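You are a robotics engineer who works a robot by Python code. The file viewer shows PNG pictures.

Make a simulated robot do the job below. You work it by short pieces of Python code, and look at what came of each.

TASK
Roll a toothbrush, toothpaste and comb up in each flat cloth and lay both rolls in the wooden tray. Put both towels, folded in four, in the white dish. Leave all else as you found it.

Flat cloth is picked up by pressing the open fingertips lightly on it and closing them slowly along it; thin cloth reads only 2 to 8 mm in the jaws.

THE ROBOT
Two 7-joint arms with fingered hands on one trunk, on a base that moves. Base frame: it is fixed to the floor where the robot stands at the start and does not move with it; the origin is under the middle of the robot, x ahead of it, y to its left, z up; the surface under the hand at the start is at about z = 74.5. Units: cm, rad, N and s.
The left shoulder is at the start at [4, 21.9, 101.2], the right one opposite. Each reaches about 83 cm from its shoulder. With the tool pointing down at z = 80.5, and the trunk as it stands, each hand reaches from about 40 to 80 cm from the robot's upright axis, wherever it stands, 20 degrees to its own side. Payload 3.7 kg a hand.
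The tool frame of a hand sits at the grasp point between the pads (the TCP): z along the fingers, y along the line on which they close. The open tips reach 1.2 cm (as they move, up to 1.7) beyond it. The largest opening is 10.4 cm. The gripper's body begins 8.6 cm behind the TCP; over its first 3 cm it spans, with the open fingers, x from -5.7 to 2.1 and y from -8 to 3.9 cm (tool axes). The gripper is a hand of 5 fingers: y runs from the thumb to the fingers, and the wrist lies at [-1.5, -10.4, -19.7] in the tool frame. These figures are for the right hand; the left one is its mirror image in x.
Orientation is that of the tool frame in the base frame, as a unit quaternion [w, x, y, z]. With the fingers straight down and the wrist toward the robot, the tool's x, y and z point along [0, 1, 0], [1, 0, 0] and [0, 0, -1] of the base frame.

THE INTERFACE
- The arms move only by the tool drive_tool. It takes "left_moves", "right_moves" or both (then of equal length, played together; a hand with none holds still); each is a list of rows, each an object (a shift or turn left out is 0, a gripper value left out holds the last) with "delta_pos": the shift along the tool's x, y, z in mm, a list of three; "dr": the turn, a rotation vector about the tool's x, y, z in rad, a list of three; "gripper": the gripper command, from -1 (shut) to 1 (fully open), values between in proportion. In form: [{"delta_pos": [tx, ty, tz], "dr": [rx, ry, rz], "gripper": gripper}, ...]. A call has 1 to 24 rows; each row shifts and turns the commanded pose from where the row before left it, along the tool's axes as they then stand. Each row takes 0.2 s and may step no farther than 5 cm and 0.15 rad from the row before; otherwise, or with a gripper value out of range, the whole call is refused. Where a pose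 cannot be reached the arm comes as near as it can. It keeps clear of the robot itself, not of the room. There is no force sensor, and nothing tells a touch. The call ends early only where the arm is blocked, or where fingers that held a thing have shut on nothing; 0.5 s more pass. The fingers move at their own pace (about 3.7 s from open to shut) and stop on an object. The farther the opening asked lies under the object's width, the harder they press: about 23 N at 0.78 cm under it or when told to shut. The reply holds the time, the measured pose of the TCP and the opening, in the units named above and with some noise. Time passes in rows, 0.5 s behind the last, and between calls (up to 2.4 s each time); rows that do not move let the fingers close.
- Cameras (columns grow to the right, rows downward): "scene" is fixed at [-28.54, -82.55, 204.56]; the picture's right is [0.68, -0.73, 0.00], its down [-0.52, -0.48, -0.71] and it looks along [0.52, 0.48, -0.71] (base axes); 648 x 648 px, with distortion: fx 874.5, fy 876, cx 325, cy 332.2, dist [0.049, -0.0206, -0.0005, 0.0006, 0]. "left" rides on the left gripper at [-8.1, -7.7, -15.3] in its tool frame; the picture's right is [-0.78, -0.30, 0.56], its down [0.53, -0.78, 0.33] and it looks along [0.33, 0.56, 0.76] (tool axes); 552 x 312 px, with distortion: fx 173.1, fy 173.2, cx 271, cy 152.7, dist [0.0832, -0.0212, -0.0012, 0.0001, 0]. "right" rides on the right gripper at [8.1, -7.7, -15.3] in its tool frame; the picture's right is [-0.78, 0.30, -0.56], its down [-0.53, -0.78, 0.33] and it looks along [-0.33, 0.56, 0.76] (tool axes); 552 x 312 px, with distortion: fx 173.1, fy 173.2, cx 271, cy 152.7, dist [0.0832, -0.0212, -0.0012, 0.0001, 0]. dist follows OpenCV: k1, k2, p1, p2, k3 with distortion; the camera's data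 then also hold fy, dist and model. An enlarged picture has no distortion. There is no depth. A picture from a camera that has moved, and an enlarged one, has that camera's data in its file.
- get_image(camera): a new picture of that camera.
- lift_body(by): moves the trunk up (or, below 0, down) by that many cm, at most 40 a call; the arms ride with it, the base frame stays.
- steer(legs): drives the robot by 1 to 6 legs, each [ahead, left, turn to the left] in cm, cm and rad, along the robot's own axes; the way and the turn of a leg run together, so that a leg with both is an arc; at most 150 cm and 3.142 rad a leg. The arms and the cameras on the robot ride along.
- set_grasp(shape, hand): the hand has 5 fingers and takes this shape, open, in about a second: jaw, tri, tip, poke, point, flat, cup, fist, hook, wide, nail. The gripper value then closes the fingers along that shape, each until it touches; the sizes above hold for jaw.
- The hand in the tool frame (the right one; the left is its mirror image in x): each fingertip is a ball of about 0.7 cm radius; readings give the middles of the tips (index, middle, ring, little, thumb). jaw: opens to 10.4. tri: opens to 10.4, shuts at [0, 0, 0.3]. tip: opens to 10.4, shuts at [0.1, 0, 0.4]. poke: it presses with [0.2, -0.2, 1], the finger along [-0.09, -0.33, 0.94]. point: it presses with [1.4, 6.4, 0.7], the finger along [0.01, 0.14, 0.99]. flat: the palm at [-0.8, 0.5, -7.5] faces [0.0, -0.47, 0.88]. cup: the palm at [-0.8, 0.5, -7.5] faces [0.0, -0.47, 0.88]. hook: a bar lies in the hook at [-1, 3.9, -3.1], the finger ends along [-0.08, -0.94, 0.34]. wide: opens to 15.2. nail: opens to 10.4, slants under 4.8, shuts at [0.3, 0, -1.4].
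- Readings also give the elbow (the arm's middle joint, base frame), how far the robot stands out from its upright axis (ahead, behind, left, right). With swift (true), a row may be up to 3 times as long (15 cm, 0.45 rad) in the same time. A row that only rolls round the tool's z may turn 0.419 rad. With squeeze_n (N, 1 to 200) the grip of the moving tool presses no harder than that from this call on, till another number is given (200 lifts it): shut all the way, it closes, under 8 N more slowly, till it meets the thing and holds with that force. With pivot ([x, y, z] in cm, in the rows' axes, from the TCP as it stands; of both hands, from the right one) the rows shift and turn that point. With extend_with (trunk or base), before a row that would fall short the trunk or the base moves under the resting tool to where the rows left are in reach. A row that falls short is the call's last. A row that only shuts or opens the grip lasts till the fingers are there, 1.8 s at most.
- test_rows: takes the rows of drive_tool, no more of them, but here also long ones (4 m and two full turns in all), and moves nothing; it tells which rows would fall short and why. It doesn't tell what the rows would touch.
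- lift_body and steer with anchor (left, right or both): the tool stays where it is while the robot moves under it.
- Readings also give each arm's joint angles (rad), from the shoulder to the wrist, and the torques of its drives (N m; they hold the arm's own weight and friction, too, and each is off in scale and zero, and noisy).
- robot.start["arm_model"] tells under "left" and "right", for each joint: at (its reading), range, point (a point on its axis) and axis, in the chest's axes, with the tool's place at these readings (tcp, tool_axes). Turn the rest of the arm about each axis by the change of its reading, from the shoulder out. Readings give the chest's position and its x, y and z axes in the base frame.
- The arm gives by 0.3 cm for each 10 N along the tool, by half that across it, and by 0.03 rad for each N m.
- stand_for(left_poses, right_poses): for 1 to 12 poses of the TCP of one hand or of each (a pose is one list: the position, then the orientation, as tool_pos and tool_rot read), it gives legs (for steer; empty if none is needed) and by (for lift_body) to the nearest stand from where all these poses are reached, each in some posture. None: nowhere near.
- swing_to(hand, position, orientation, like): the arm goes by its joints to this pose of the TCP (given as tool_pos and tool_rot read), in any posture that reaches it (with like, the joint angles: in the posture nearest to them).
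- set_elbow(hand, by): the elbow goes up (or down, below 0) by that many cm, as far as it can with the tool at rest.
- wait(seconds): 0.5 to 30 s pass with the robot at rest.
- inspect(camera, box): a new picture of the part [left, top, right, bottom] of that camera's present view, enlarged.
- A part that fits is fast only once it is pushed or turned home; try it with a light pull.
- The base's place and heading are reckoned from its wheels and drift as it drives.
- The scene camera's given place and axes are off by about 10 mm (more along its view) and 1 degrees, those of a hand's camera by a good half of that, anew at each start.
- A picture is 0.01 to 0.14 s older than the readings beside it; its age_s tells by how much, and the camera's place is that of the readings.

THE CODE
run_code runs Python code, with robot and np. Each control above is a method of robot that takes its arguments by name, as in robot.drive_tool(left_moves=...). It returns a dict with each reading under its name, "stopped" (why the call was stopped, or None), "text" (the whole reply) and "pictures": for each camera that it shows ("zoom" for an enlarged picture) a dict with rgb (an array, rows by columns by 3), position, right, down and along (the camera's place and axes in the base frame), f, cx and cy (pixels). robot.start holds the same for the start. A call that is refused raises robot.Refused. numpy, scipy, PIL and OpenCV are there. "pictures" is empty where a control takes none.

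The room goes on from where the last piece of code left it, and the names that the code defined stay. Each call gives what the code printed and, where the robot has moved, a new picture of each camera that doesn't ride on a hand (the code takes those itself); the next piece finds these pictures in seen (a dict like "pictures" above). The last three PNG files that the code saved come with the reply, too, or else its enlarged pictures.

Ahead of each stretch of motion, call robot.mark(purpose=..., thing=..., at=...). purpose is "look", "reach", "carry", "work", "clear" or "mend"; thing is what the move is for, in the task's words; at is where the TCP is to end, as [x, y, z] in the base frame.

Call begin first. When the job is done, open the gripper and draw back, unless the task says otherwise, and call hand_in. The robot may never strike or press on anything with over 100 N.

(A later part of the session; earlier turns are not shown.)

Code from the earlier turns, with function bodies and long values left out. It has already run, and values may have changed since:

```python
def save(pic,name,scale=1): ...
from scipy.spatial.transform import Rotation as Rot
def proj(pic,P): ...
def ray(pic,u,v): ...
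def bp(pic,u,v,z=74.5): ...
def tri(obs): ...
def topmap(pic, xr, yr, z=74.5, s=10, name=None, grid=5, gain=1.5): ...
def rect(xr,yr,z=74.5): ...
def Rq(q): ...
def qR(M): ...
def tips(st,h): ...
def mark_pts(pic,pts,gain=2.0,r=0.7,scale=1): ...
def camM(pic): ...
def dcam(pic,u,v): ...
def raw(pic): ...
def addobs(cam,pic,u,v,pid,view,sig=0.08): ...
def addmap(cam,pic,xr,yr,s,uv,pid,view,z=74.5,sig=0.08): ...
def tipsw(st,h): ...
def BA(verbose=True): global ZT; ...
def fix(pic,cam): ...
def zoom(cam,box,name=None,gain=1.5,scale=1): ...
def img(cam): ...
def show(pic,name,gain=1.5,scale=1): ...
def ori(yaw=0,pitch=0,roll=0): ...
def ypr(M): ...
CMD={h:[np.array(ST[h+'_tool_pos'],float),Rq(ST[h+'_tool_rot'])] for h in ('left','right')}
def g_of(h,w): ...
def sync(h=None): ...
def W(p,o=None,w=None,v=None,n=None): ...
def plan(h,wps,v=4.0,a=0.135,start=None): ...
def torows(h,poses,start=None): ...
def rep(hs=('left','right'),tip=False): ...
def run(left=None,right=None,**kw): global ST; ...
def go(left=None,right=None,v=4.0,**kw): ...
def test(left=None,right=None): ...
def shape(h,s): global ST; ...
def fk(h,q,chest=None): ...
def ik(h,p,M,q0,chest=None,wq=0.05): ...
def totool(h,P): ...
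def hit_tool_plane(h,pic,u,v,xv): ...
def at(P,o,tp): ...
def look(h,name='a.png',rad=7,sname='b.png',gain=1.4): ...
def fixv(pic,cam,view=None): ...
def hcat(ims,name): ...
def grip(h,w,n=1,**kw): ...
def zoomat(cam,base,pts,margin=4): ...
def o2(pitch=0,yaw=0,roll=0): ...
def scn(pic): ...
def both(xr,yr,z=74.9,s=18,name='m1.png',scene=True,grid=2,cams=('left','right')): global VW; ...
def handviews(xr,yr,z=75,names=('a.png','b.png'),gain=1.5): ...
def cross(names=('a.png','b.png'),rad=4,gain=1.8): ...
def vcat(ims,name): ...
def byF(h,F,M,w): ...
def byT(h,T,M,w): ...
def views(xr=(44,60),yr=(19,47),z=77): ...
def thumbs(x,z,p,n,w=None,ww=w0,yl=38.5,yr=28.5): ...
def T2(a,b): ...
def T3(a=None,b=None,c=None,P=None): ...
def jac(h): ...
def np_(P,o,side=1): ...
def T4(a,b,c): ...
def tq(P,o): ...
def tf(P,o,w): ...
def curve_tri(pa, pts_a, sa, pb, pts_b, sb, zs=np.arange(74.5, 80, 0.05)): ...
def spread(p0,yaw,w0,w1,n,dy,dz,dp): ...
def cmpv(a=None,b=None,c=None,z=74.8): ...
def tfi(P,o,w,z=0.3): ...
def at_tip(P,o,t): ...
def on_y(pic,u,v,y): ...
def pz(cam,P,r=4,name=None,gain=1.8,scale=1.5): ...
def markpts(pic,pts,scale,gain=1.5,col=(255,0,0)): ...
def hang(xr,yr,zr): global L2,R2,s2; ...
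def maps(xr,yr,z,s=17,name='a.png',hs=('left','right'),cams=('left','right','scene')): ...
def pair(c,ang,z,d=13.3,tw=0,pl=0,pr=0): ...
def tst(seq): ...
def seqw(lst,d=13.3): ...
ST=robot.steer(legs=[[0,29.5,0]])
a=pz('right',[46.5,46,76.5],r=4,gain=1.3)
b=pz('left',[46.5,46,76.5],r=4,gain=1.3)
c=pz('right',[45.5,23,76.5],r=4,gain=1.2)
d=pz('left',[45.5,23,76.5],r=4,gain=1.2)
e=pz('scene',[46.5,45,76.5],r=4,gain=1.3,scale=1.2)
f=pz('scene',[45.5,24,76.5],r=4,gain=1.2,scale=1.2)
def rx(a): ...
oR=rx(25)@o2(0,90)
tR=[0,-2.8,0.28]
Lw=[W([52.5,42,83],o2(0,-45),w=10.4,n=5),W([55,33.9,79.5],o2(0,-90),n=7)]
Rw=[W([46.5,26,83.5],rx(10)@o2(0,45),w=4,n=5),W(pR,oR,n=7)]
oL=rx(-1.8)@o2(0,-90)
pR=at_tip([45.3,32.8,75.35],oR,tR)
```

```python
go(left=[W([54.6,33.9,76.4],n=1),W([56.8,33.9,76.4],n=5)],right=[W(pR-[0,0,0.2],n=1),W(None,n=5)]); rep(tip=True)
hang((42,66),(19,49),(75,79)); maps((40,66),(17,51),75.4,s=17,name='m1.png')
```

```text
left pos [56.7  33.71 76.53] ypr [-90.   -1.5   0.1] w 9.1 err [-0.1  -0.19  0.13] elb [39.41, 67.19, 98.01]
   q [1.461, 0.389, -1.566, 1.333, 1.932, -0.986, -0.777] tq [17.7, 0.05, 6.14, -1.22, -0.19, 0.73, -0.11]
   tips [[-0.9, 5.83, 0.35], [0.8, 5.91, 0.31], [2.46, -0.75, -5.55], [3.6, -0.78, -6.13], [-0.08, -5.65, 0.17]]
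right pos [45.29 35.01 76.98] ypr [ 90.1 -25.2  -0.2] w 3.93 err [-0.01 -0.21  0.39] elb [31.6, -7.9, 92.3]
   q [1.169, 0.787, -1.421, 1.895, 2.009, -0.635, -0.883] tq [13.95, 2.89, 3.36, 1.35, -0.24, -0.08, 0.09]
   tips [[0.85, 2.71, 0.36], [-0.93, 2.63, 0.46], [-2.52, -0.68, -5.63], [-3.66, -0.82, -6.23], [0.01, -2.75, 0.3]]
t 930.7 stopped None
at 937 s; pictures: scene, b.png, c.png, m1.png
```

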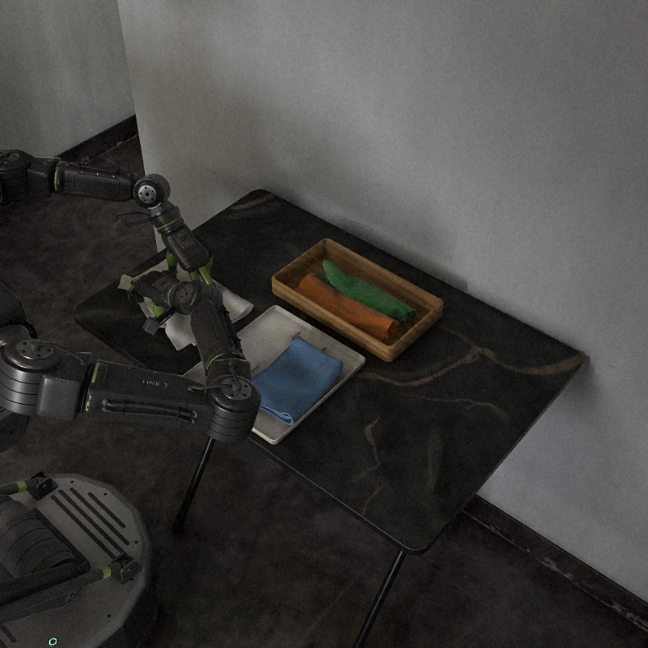

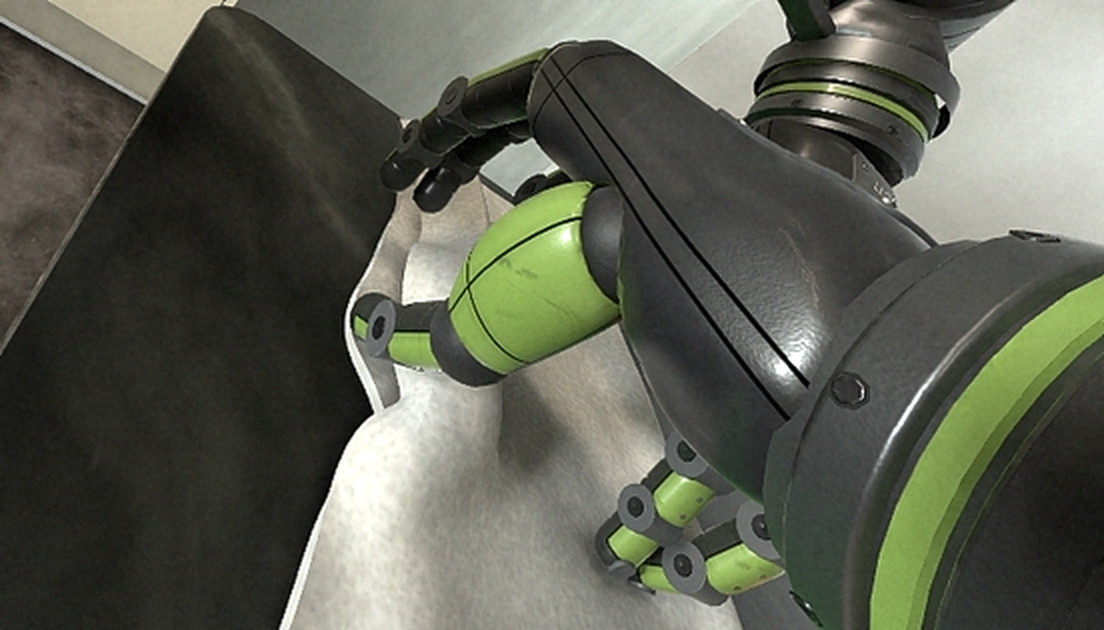

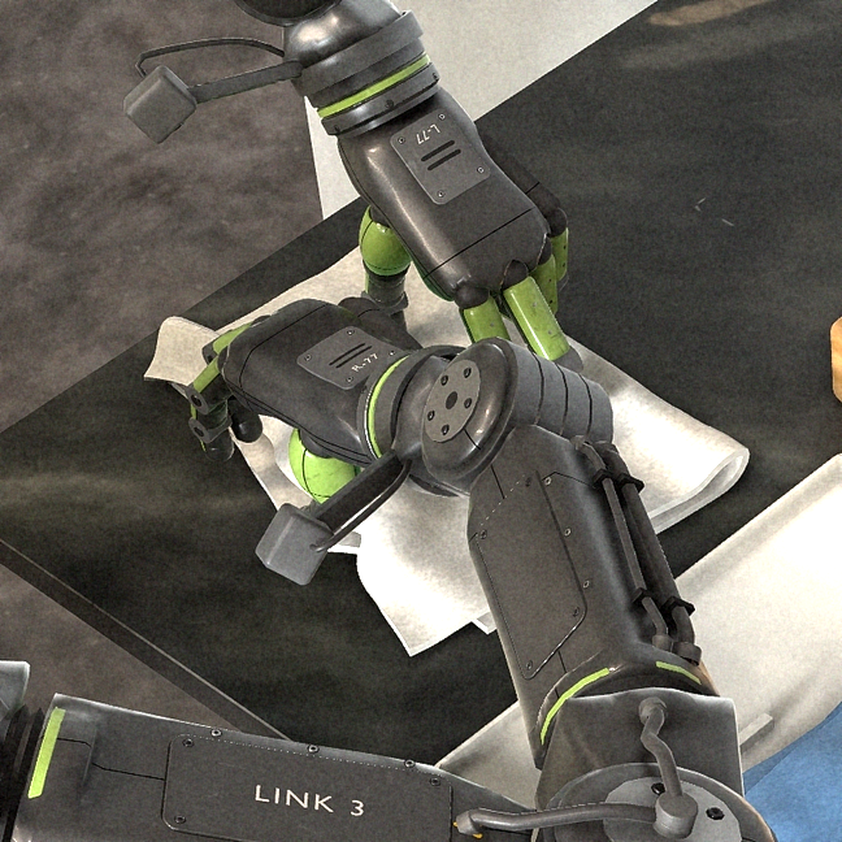

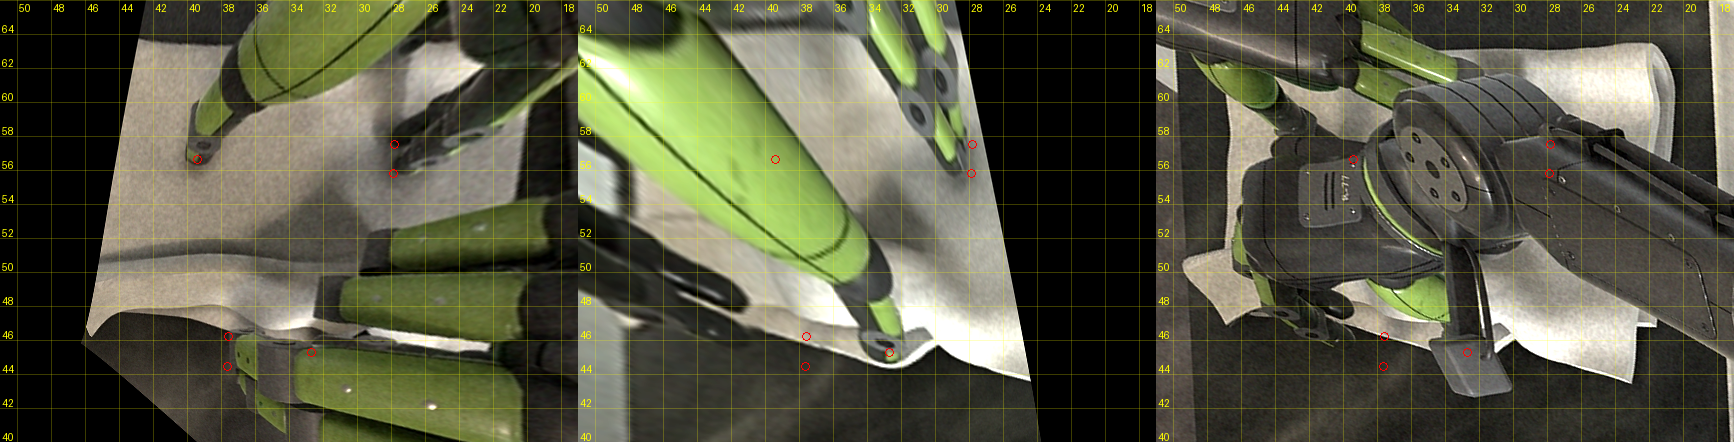

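```python
oL=rx(-22)@o2(0,-70); oR=rx(22)@o2(0,70); tt=[0,-2.2,0.3]
pL=at_tip([46.8,45.6,80.5],oL,tt); pR=at_tip([44.8,24.2,79.5],oR,tt)
Lw=[W([56.8,33.9,76.4],n=1),W([56.8,34.5,80],n=2),W([53,41,82],rx(-12)@o2(0,-80),w=2.9,n=4),W(pL,oL,n=4)]
Rw=[W(CMD['right'][0]+[0,0,2.5],n=2),W([45.3,32,81],w=2.9,n=2),W(pR,oR,n=5),W(None,n=2)]
test(Lw+[W(pL+[-3.5,0,-4.7],oL)],Rw+[W(pR+[-3,0,-4.1],oR)])
robot.mark(purpose='mend',thing='grey towel',at=list(pL))
go(left=Lw,right=Rw); rep(tip=True)
hang((42,66),(19,49),(75,79)); maps((40,66),(17,51),75.4,s=17,name='m1.png')
```

```text
every row is in reach
left fingertips at the last pose, as now bent (base frame): [[45.2, 38.1, 78.8], [46.9, 38.6, 78.4], [46.1, 47.0, 81.4], [47.1, 47.7, 81.9], [42.0, 48.3, 74.8]]
right fingertips at the last pose, as now bent (base frame): [[42.6, 28.6, 77.1], [44.3, 28.1, 76.9], [44.6, 22.3, 81.0], [45.7, 21.5, 81.3], [41.6, 23.5, 75.1]]
left pos [47.57 43.56 81.57] ypr [-68.6 -20.5  -7.8] w 2.92 err [ 0.02 -0.24  0.02] elb [26.99, 83.3, 97.7]
   q [1.363, 1.037, -1.491, 2.002, 1.981, -0.618, -0.51] tq [13.61, 0.83, 6.7, -0.26, 0.27, 0.82, -0.01]
   tips [[-0.84, 2.24, 0.32], [0.87, 2.15, 0.42], [2.46, -0.75, -5.55], [3.6, -0.78, -6.13], [0.06, -2.22, 0.27]]
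right pos [45.57 25.88 80.54] ypr [ 68.7 -21.1   7.9] w 2.97 err [ 0.02 -0.12 -0.01] elb [25.19, -14.2, 97.2]
   q [1.304, 1.101, -1.475, 2.07, 1.969, -0.586, -0.534] tq [14.46, 1.62, 6.16, 1.58, 0.39, 1.05, 0.17]
   tips [[0.94, 2.12, 0.46], [-0.84, 2.21, 0.29], [-2.52, -0.68, -5.63], [-3.64, -0.91, -6.22], [-0.01, -2.36, 0.33]]
t 943.1 stopped None
at 943 s; pictures: scene, b.png, c.png, m1.png
```

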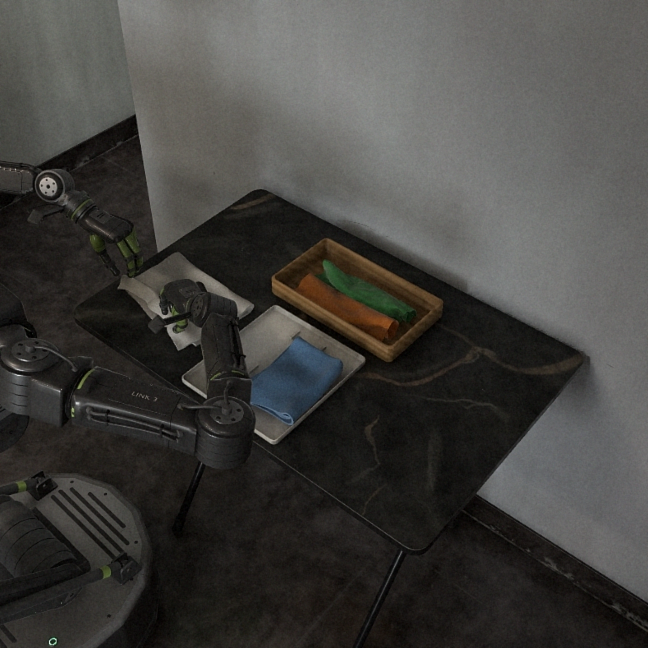

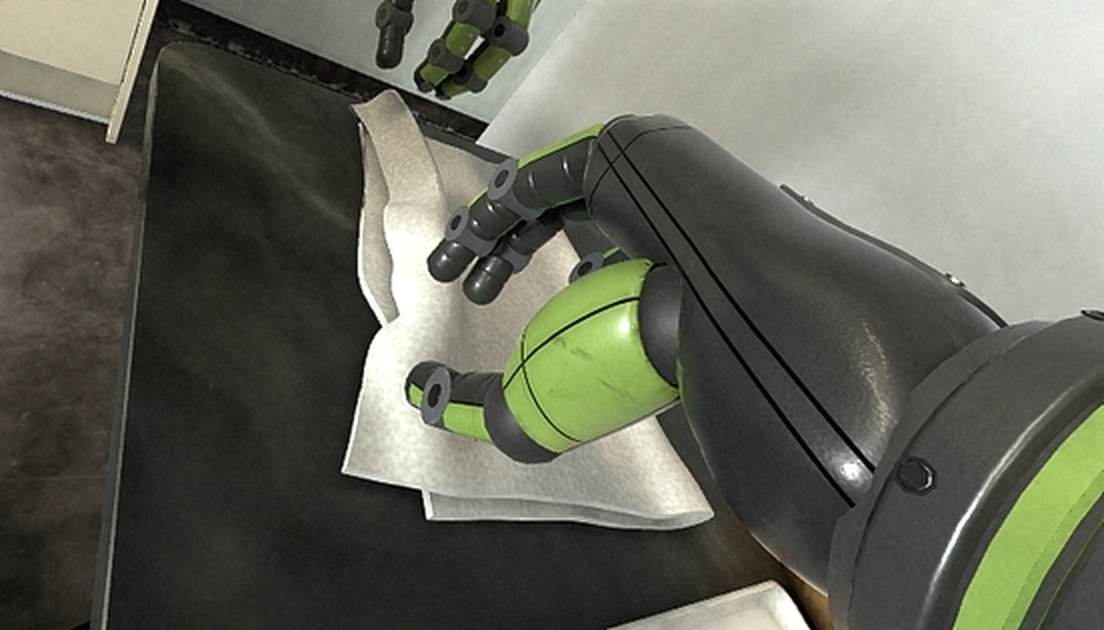

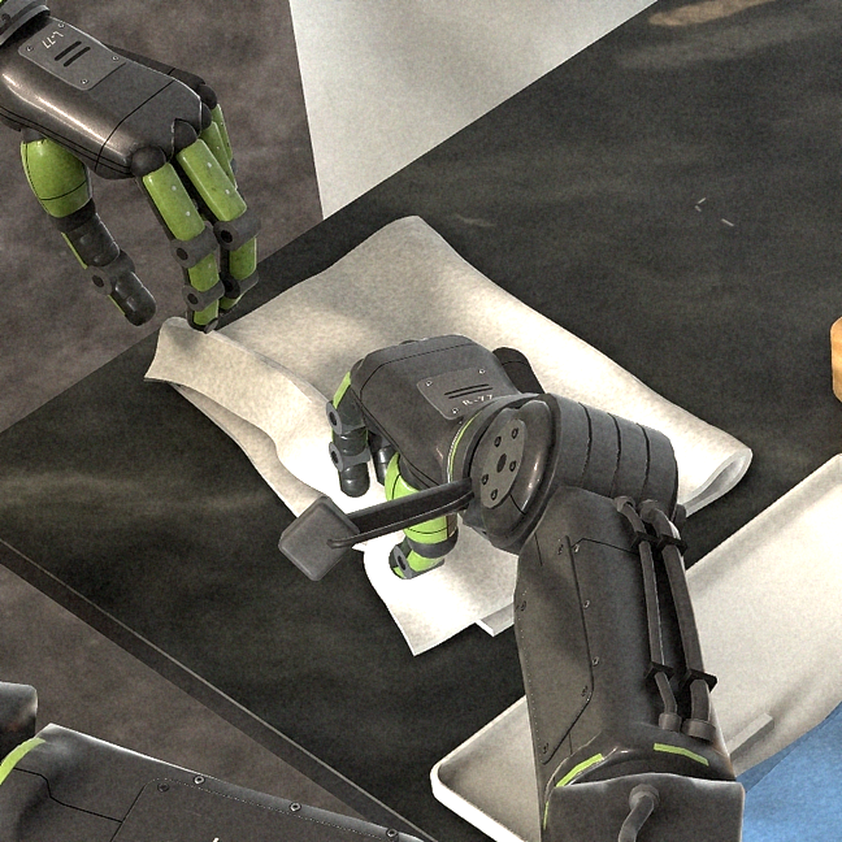

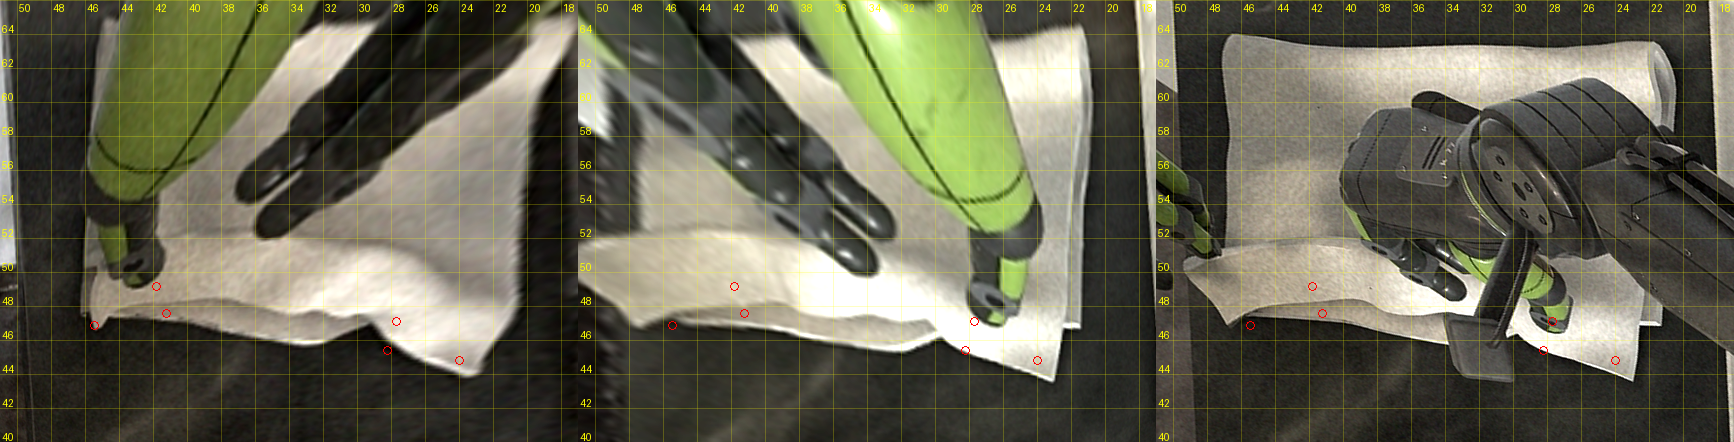

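```python
a=pz('left',[47,45,76.5],r=3.5,gain=1.3,scale=2,name='a.png'); e=pz('scene',[47,45,76.5],r=4,gain=1.3,scale=1.4,name='b.png')
```

```text
at 943 s; pictures: a.png, b.png
```

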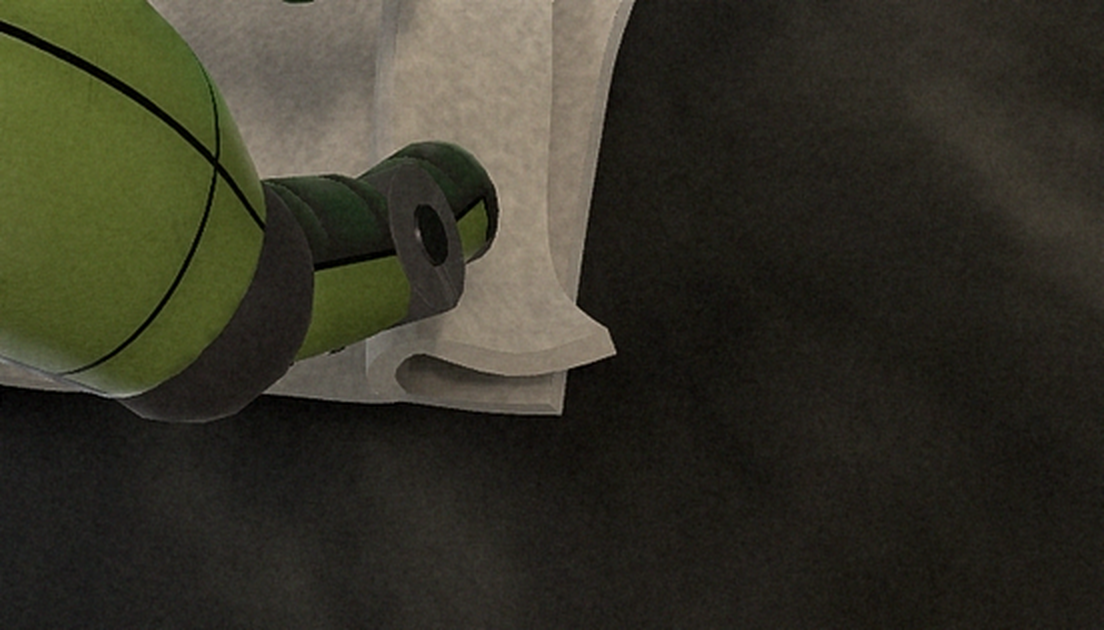

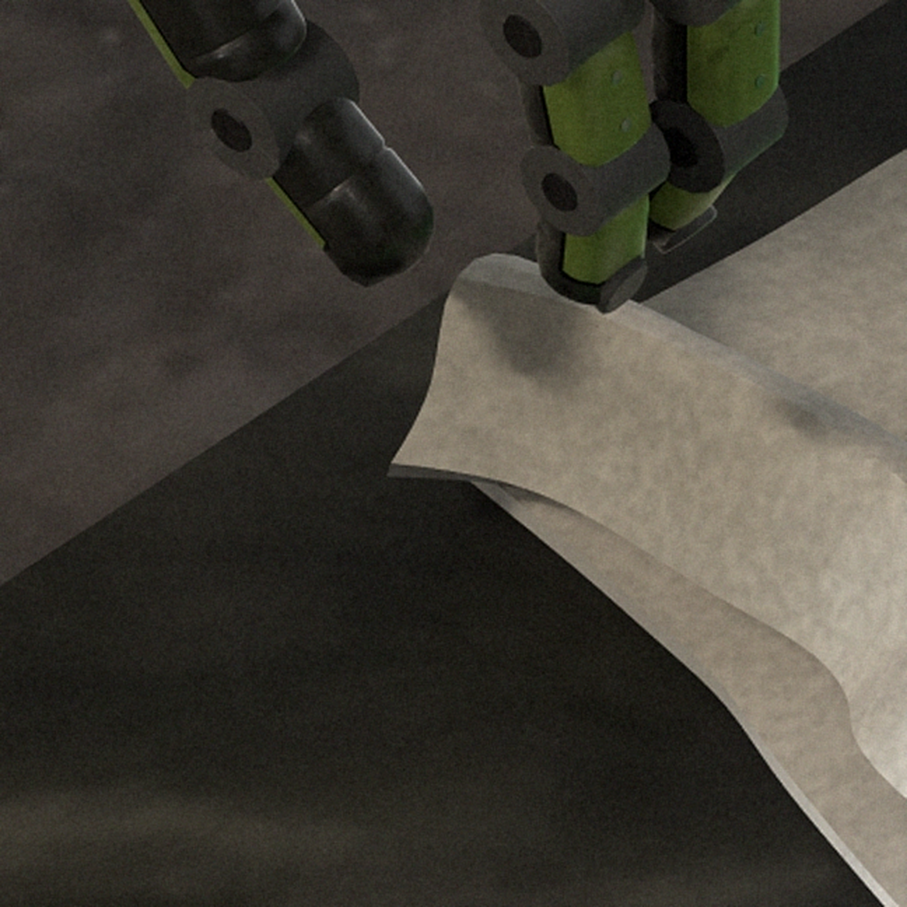

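```python
print('corner',tri([(a[0],612/2,345/2),(e[0],392/1.4,468/1.4)]), bp(a[0],612/2,345/2,75.4), bp(a[0],612/2,345/2,76))
print('crest',tri([(a[0],415/2,340/2),(e[0],470/1.4,265/1.4)]))
print('mid flank',tri([(a[0],520/2,350/2),(e[0],432/1.4,380/1.4)]))
print('lower corner',bp(a[0],562/2,408/2,75.2),'lower edge',bp(a[0],579/2,300/2,75.2))
print('thumb',tri([(a[0],447/2,200/2),(e[0],378/1.4,228/1.4)]),tips(ST,'left')[4])
```

```text
corner (array([46.188, 45.598, 76.474]), [0.028741698923957948, 0.028741698923963964]) [46.697 45.128 75.4  ] [46.395 45.395 76.   ]
crest (array([48.361, 46.238, 78.369]), [0.09961409730693226, 0.09961409730695903])
mid flank (array([47.276, 45.932, 77.191]), [0.0376384003636831, 0.03763840036367878])
lower corner [47.553 45.983 75.2  ] lower edge [47.439 44.281 75.2  ]
thumb (array([46.619, 45.459, 80.646]), [0.07610168517999069, 0.07610168517997773]) [46.869 45.415 80.534]
at 943 s; pictures: none, as the robot has not moved
```

```python
robot.mark(purpose='mend',thing='grey towel',at=list(at_tip([43.5,45.5,75.8],oL,tt)))
go(left=[W(at_tip([47.4,45.55,77.8],oL,tt),n=2),W(at_tip([47.25,45.55,75.8],oL,tt),n=4)],right=[W(at_tip([44.8,24.3,77],oR,tt),n=2),W(at_tip([44.8,24.3,75.4],oR,tt),n=4)]); rep()
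a=pz('left',[47,45,76.5],r=3.5,gain=1.3,scale=2,name='a.png'); e=pz('scene',[47,45,76.5],r=4,gain=1.3,scale=1.2,name='b.png')
```

```text
left pos [48.03 43.58 77.13] ypr [-68.6 -20.5  -7.6] w 2.86 err [ 0.03 -0.17  0.28] elb [27.11, 82.81, 95.61]
   q [1.251, 1.009, -1.494, 1.946, 1.969, -0.565, -0.611] tq [10.8, 1.9, 4.52, 0.58, 0.02, 0.02, -0.05]
right pos [45.53 25.94 76.53] ypr [ 68.7 -21.1   7.9] w 2.99 err [-0.02 -0.16  0.08] elb [25.18, -13.8, 95.38]
   q [1.206, 1.08, -1.489, 2.032, 1.951, -0.531, -0.618] tq [13.92, 2.33, 5.08, 1.77, 0.11, 0.62, 0.15]
t 944.7 stopped None
at 945 s; pictures: scene, a.png, b.png
```

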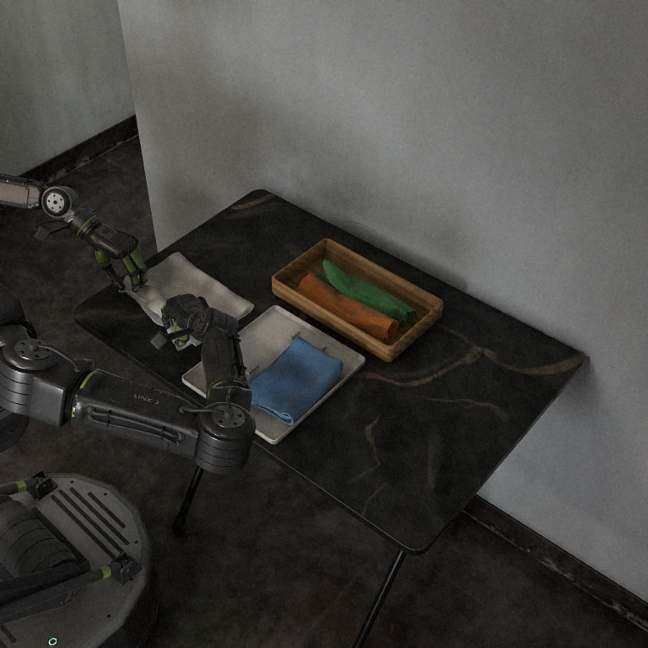

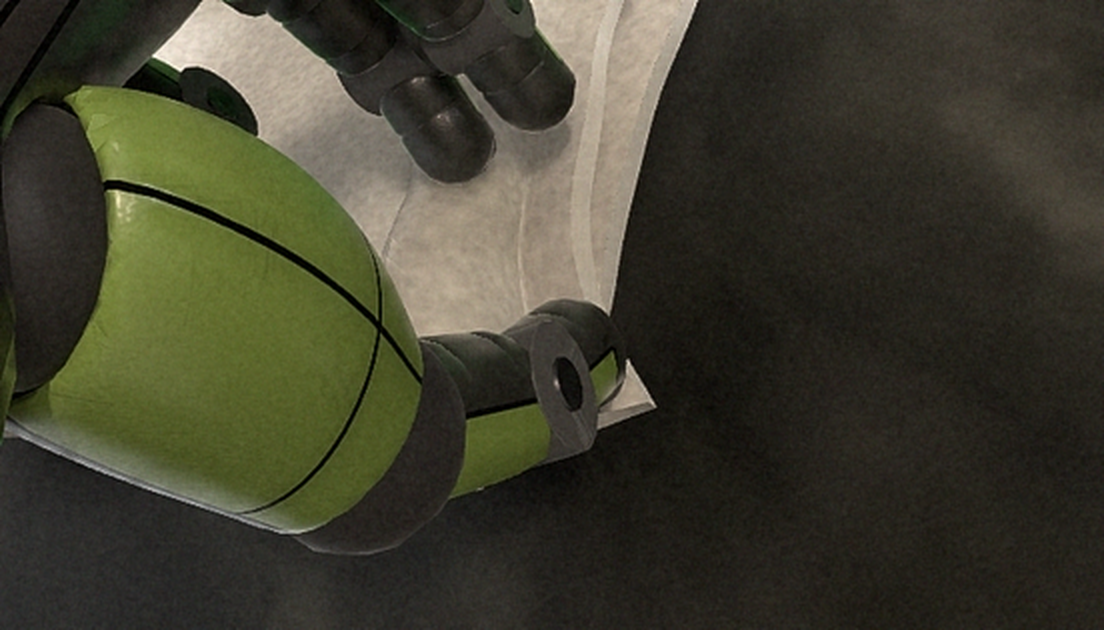

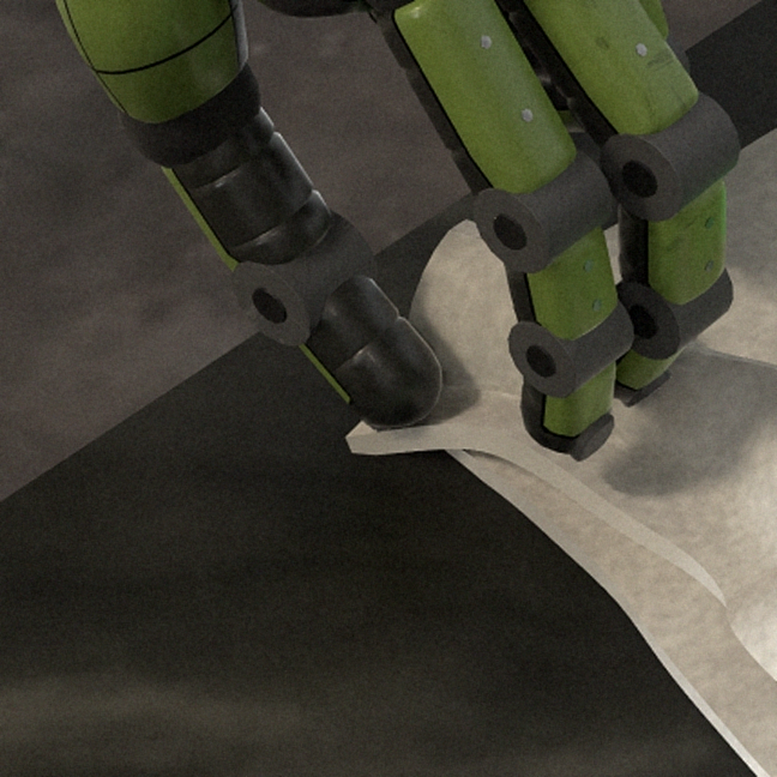

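```python
oL=rx(-32)@o2(0,-72)
go(left=[W(at_tip([46.6,45.6,75.8],oL,tt),oL,n=2),W(at_tip([43.0,45.8,75.8],oL,tt),n=6)],right=[W(at_tip([44.7,24.3,75.35],oR,tt),n=2),W(at_tip([43.3,24.1,75.35],oR,tt),n=6)]); rep()
hang((40,56),(19,49),(75,79)); maps((38,66),(17,51),75.4,s=17,name='m1.png')
a=pz('left',[45,44,76.5],r=4.5,gain=1.3,scale=2,name='b.png'); maps((38,66),(17,51),75.4,s=17,name='m1.png')
```

```text
left pos [43.76 43.99 77.45] ypr [-69.  -30.1 -10.5] w 2.69 err [ 0.08 -0.19  0.29] elb [22.69, 84.89, 93.7]
   q [1.023, 1.131, -1.354, 2.047, 2.241, -0.494, -0.955] tq [8.23, 4.36, 3.94, 0.77, -0.05, -0.36, -0.12]
right pos [44.12 25.8  76.56] ypr [ 68.6 -20.9   7.7] w 3.0 err [ 0.07 -0.1   0.16] elb [24.51, -14.29, 95.8]
   q [1.206, 1.11, -1.506, 2.086, 1.904, -0.511, -0.574] tq [11.32, 3.2, 4.5, 1.98, 0.16, 0.24, 0.15]
t 946.7 stopped None
at 947 s; pictures: scene, c.png, b.png, m1.png
```

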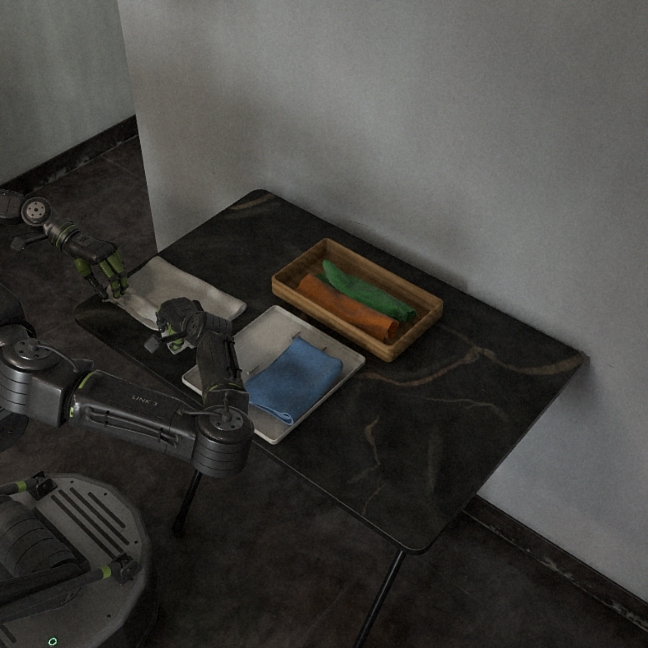

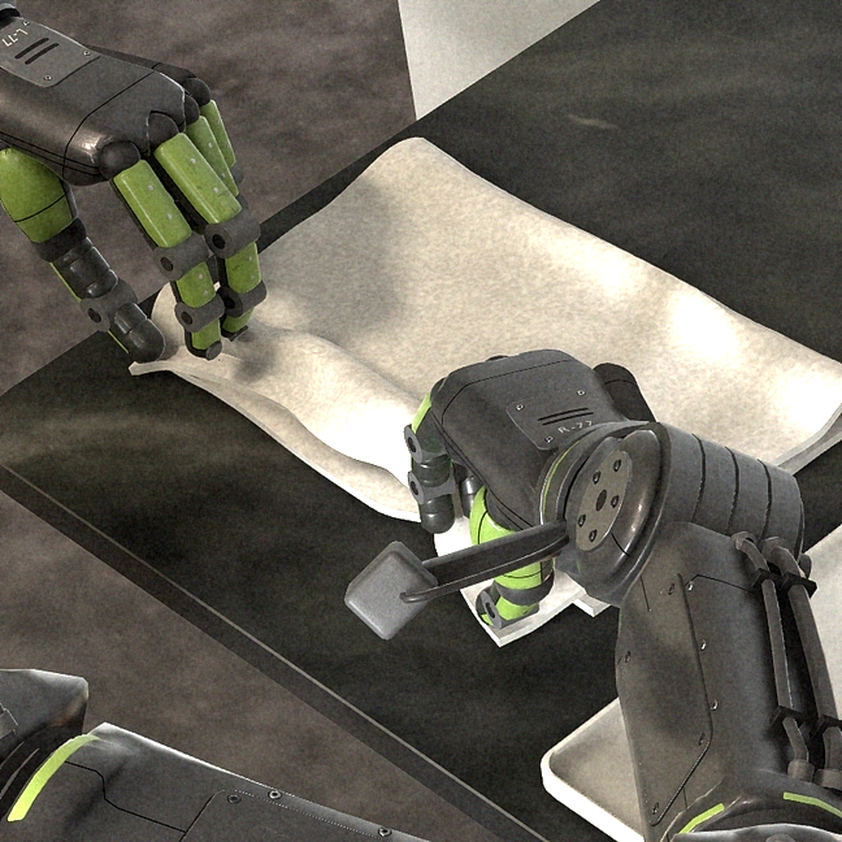

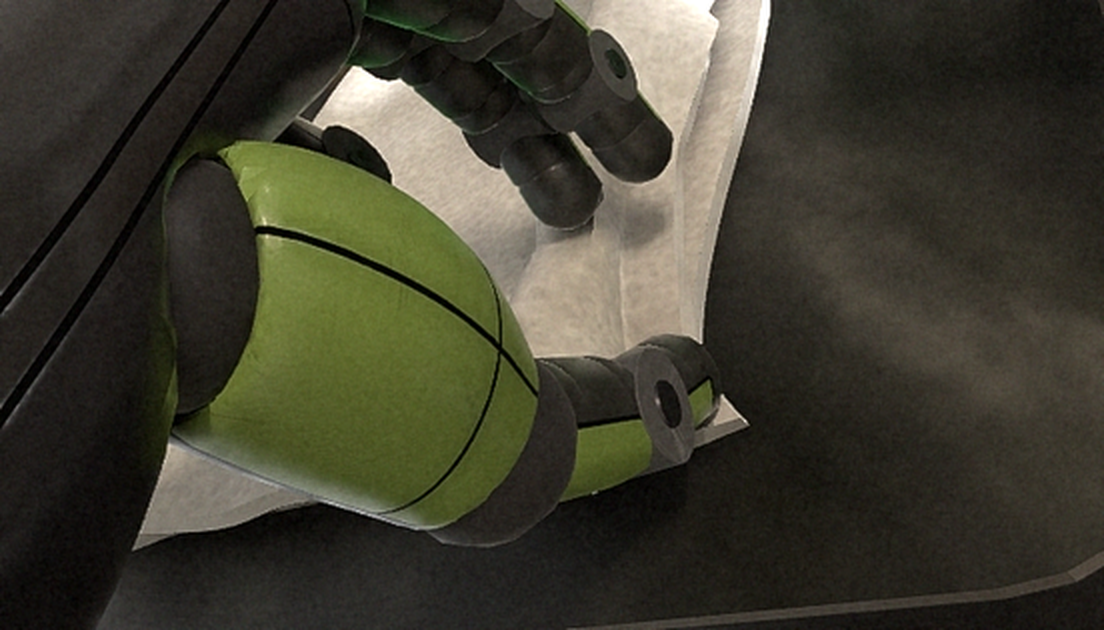

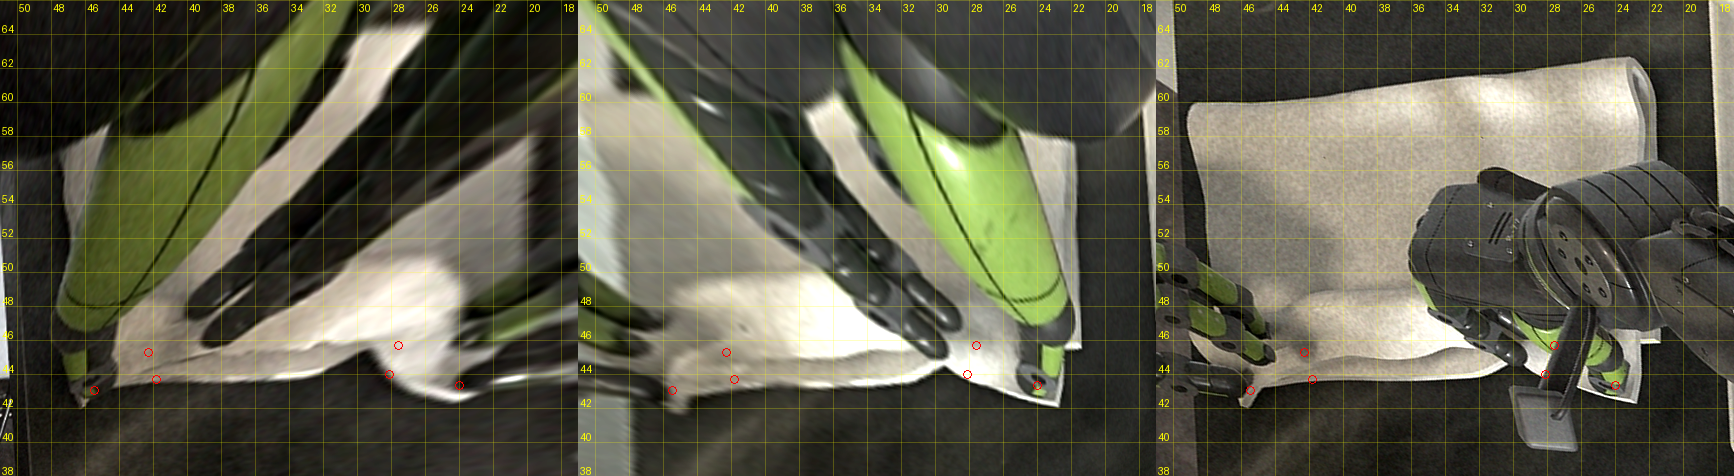

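```python
Lw=[W(CMD['left'][0]+[0,0,2.5],n=2),W([45.5,41,81.5],rx(-15)@o2(0,-48),w=4.4,n=4),W([46.6,37.5,80.5],o2(0,-20),n=4)]
Rw=[W(CMD['right'][0]+[0,0,2.5],n=2),W([45,23,82],rx(10)@o2(0,55),n=4),W([45.5,21.5,83],o2(0,45),n=4)]
test(Lw,Rw)
robot.mark(purpose='mend',thing='grey towel',at=[46.6,37.5,77])
go(left=Lw,right=Rw); rep(tip=True)
hang((41,54),(21,48),(75,79)); maps((38,66),(17,51),75.4,s=17,name='m1.png')
```

```text
every row is in reach
left fingertips at the last pose, as now bent (base frame): [[48.3, 35.7, 80.1], [48.9, 37.4, 80.1], [46.7, 39.9, 86.0], [47.0, 40.9, 86.7], [44.6, 38.0, 80.2]]
right fingertips at the last pose, as now bent (base frame): [[46.3, 23.4, 82.5], [47.7, 22.2, 82.6], [46.7, 19.0, 88.5], [47.4, 18.2, 89.1], [43.9, 19.8, 82.6]]
left pos [46.64 37.25 80.57] ypr [-20.   -0.1   0.2] w 4.33 err [ 0.04 -0.25  0.07] elb [37.8, 71.5, 102.0]
   q [1.602, 0.534, -1.635, 2.197, 0.923, -1.374, 1.395] tq [14.62, 0.61, 6.37, -0.93, -0.81, 0.16, -0.1]
   tips [[-0.93, 2.9, 0.41], [0.82, 2.97, 0.42], [2.46, -0.75, -5.55], [3.6, -0.78, -6.13], [0.02, -2.99, 0.26]]
right pos [45.42 21.32 82.93] ypr [45.3 -0.2  0.1] w 3.09 err [-0.08 -0.18 -0.07] elb [26.49, -13.71, 101.8]
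   q [1.602, 1.072, -1.548, 2.267, 1.328, -1.009, 0.485] tq [13.62, -0.38, 5.77, -0.05, -0.27, 1.0, 0.14]
   tips [[0.94, 2.12, 0.46], [-0.84, 2.21, 0.29], [-2.52, -0.68, -5.63], [-3.64, -0.91, -6.22], [0.06, -2.23, 0.27]]
t 949.2 stopped None
at 949 s; pictures: scene, b.png, c.png, m1.png
```

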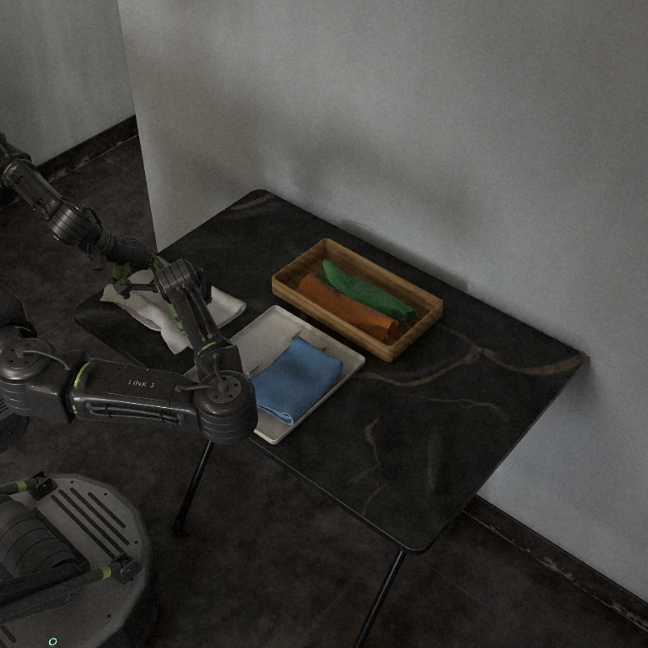

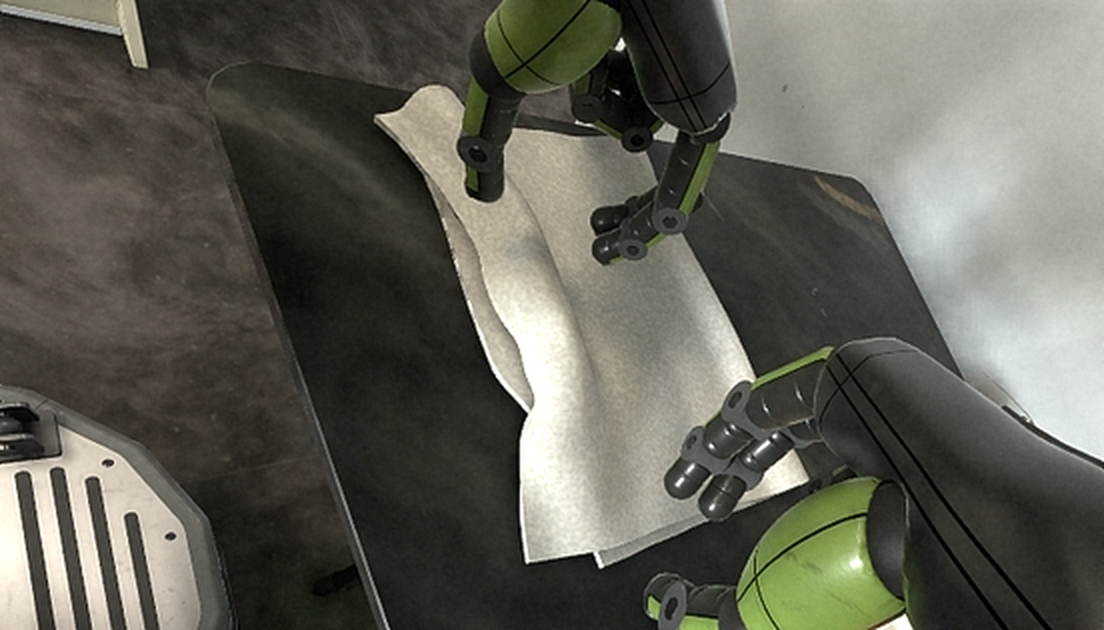

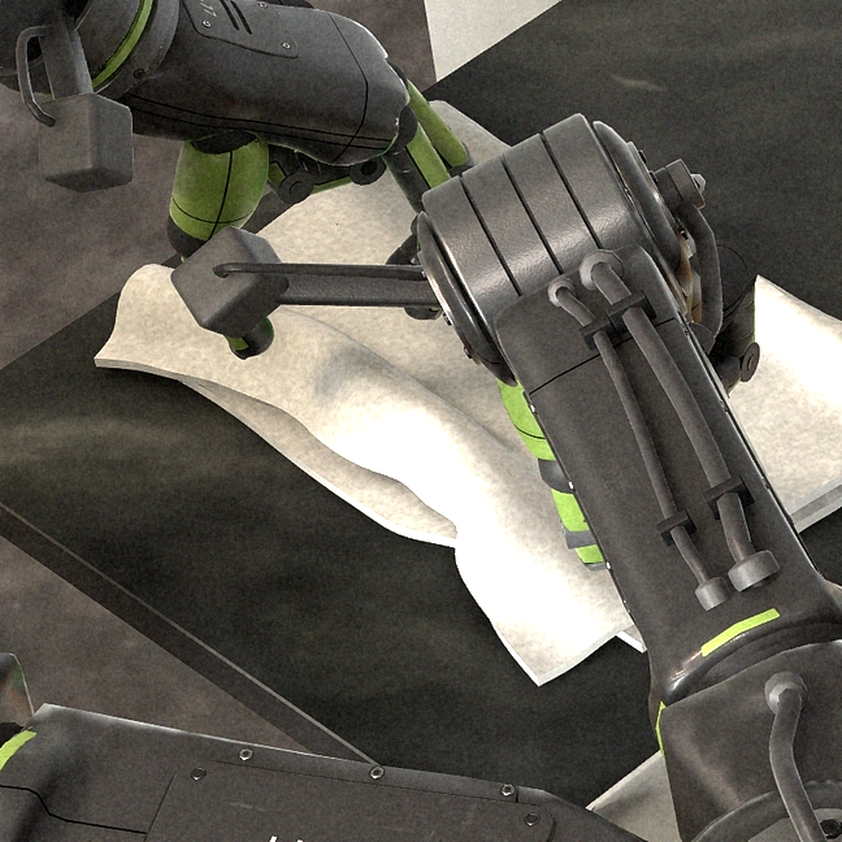

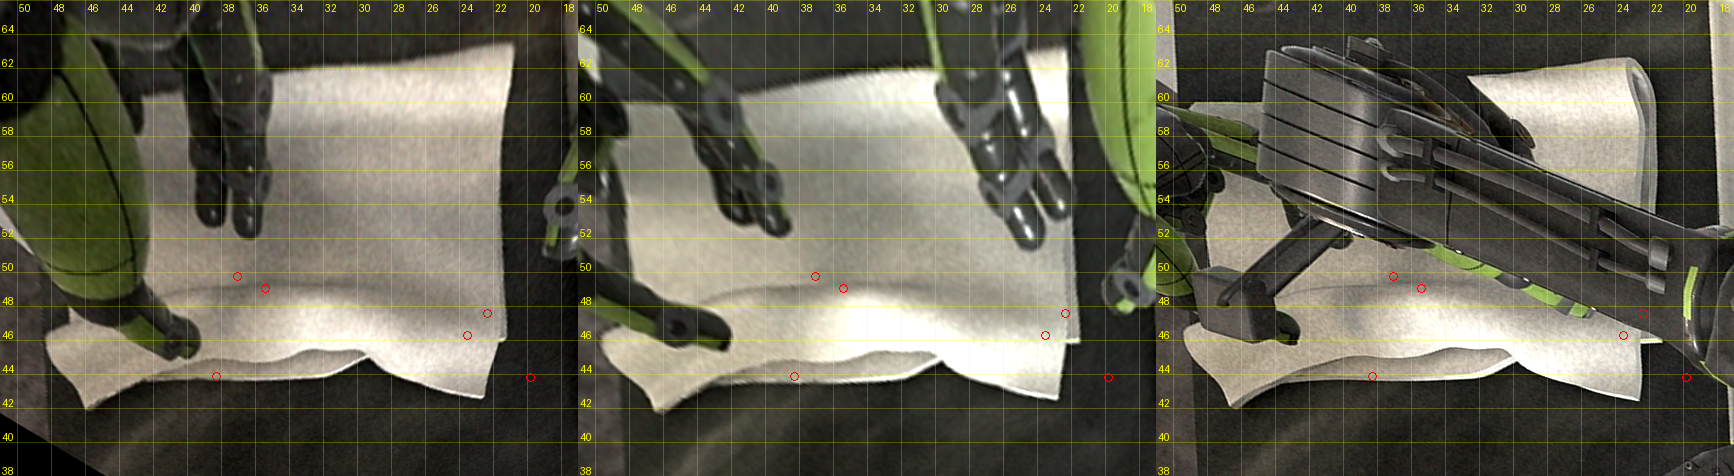

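```python
go(left=[W([47.0,37.7,78],n=2),W([47.0,37.7,76.9],n=2),W(None,w=2.5,n=2),W(None,w=0,n=5)],squeeze_n=11); rep(('left',),tip=True)
go(left=[W([48,37.3,81],n=4)]); rep(('left',))
hang((41,54),(21,48),(75,81))
```

```text
left pos [46.98 37.51 76.88] ypr [-20.   -0.1   0.3] w 0.9 err [-0.02 -0.19 -0.02] elb [37.6, 71.69, 99.6]
   q [1.522, 0.541, -1.688, 2.178, 0.813, -1.335, 1.401] tq [14.11, 0.51, 6.26, -0.56, -0.65, 0.06, -0.05]
   tips [[-0.78, 1.08, 0.35], [0.9, 1.15, 0.31], [2.48, -0.38, -6.56], [3.68, -0.61, -7.07], [-0.19, -0.76, 0.1]]
t 953.5 stopped None
left pos [47.92 37.07 81.01] ypr [-20.   -0.1   0.3] w 0.76 err [-0.08 -0.23  0.01] elb [37.79, 71.4, 102.3]
   q [1.607, 0.529, -1.63, 2.15, 0.942, -1.353, 1.356] tq [14.85, 0.46, 6.59, -1.01, -0.71, 0.11, -0.08]
t 954.7 stopped None
at 955 s; pictures: scene, a.png, b.png, c.png
```

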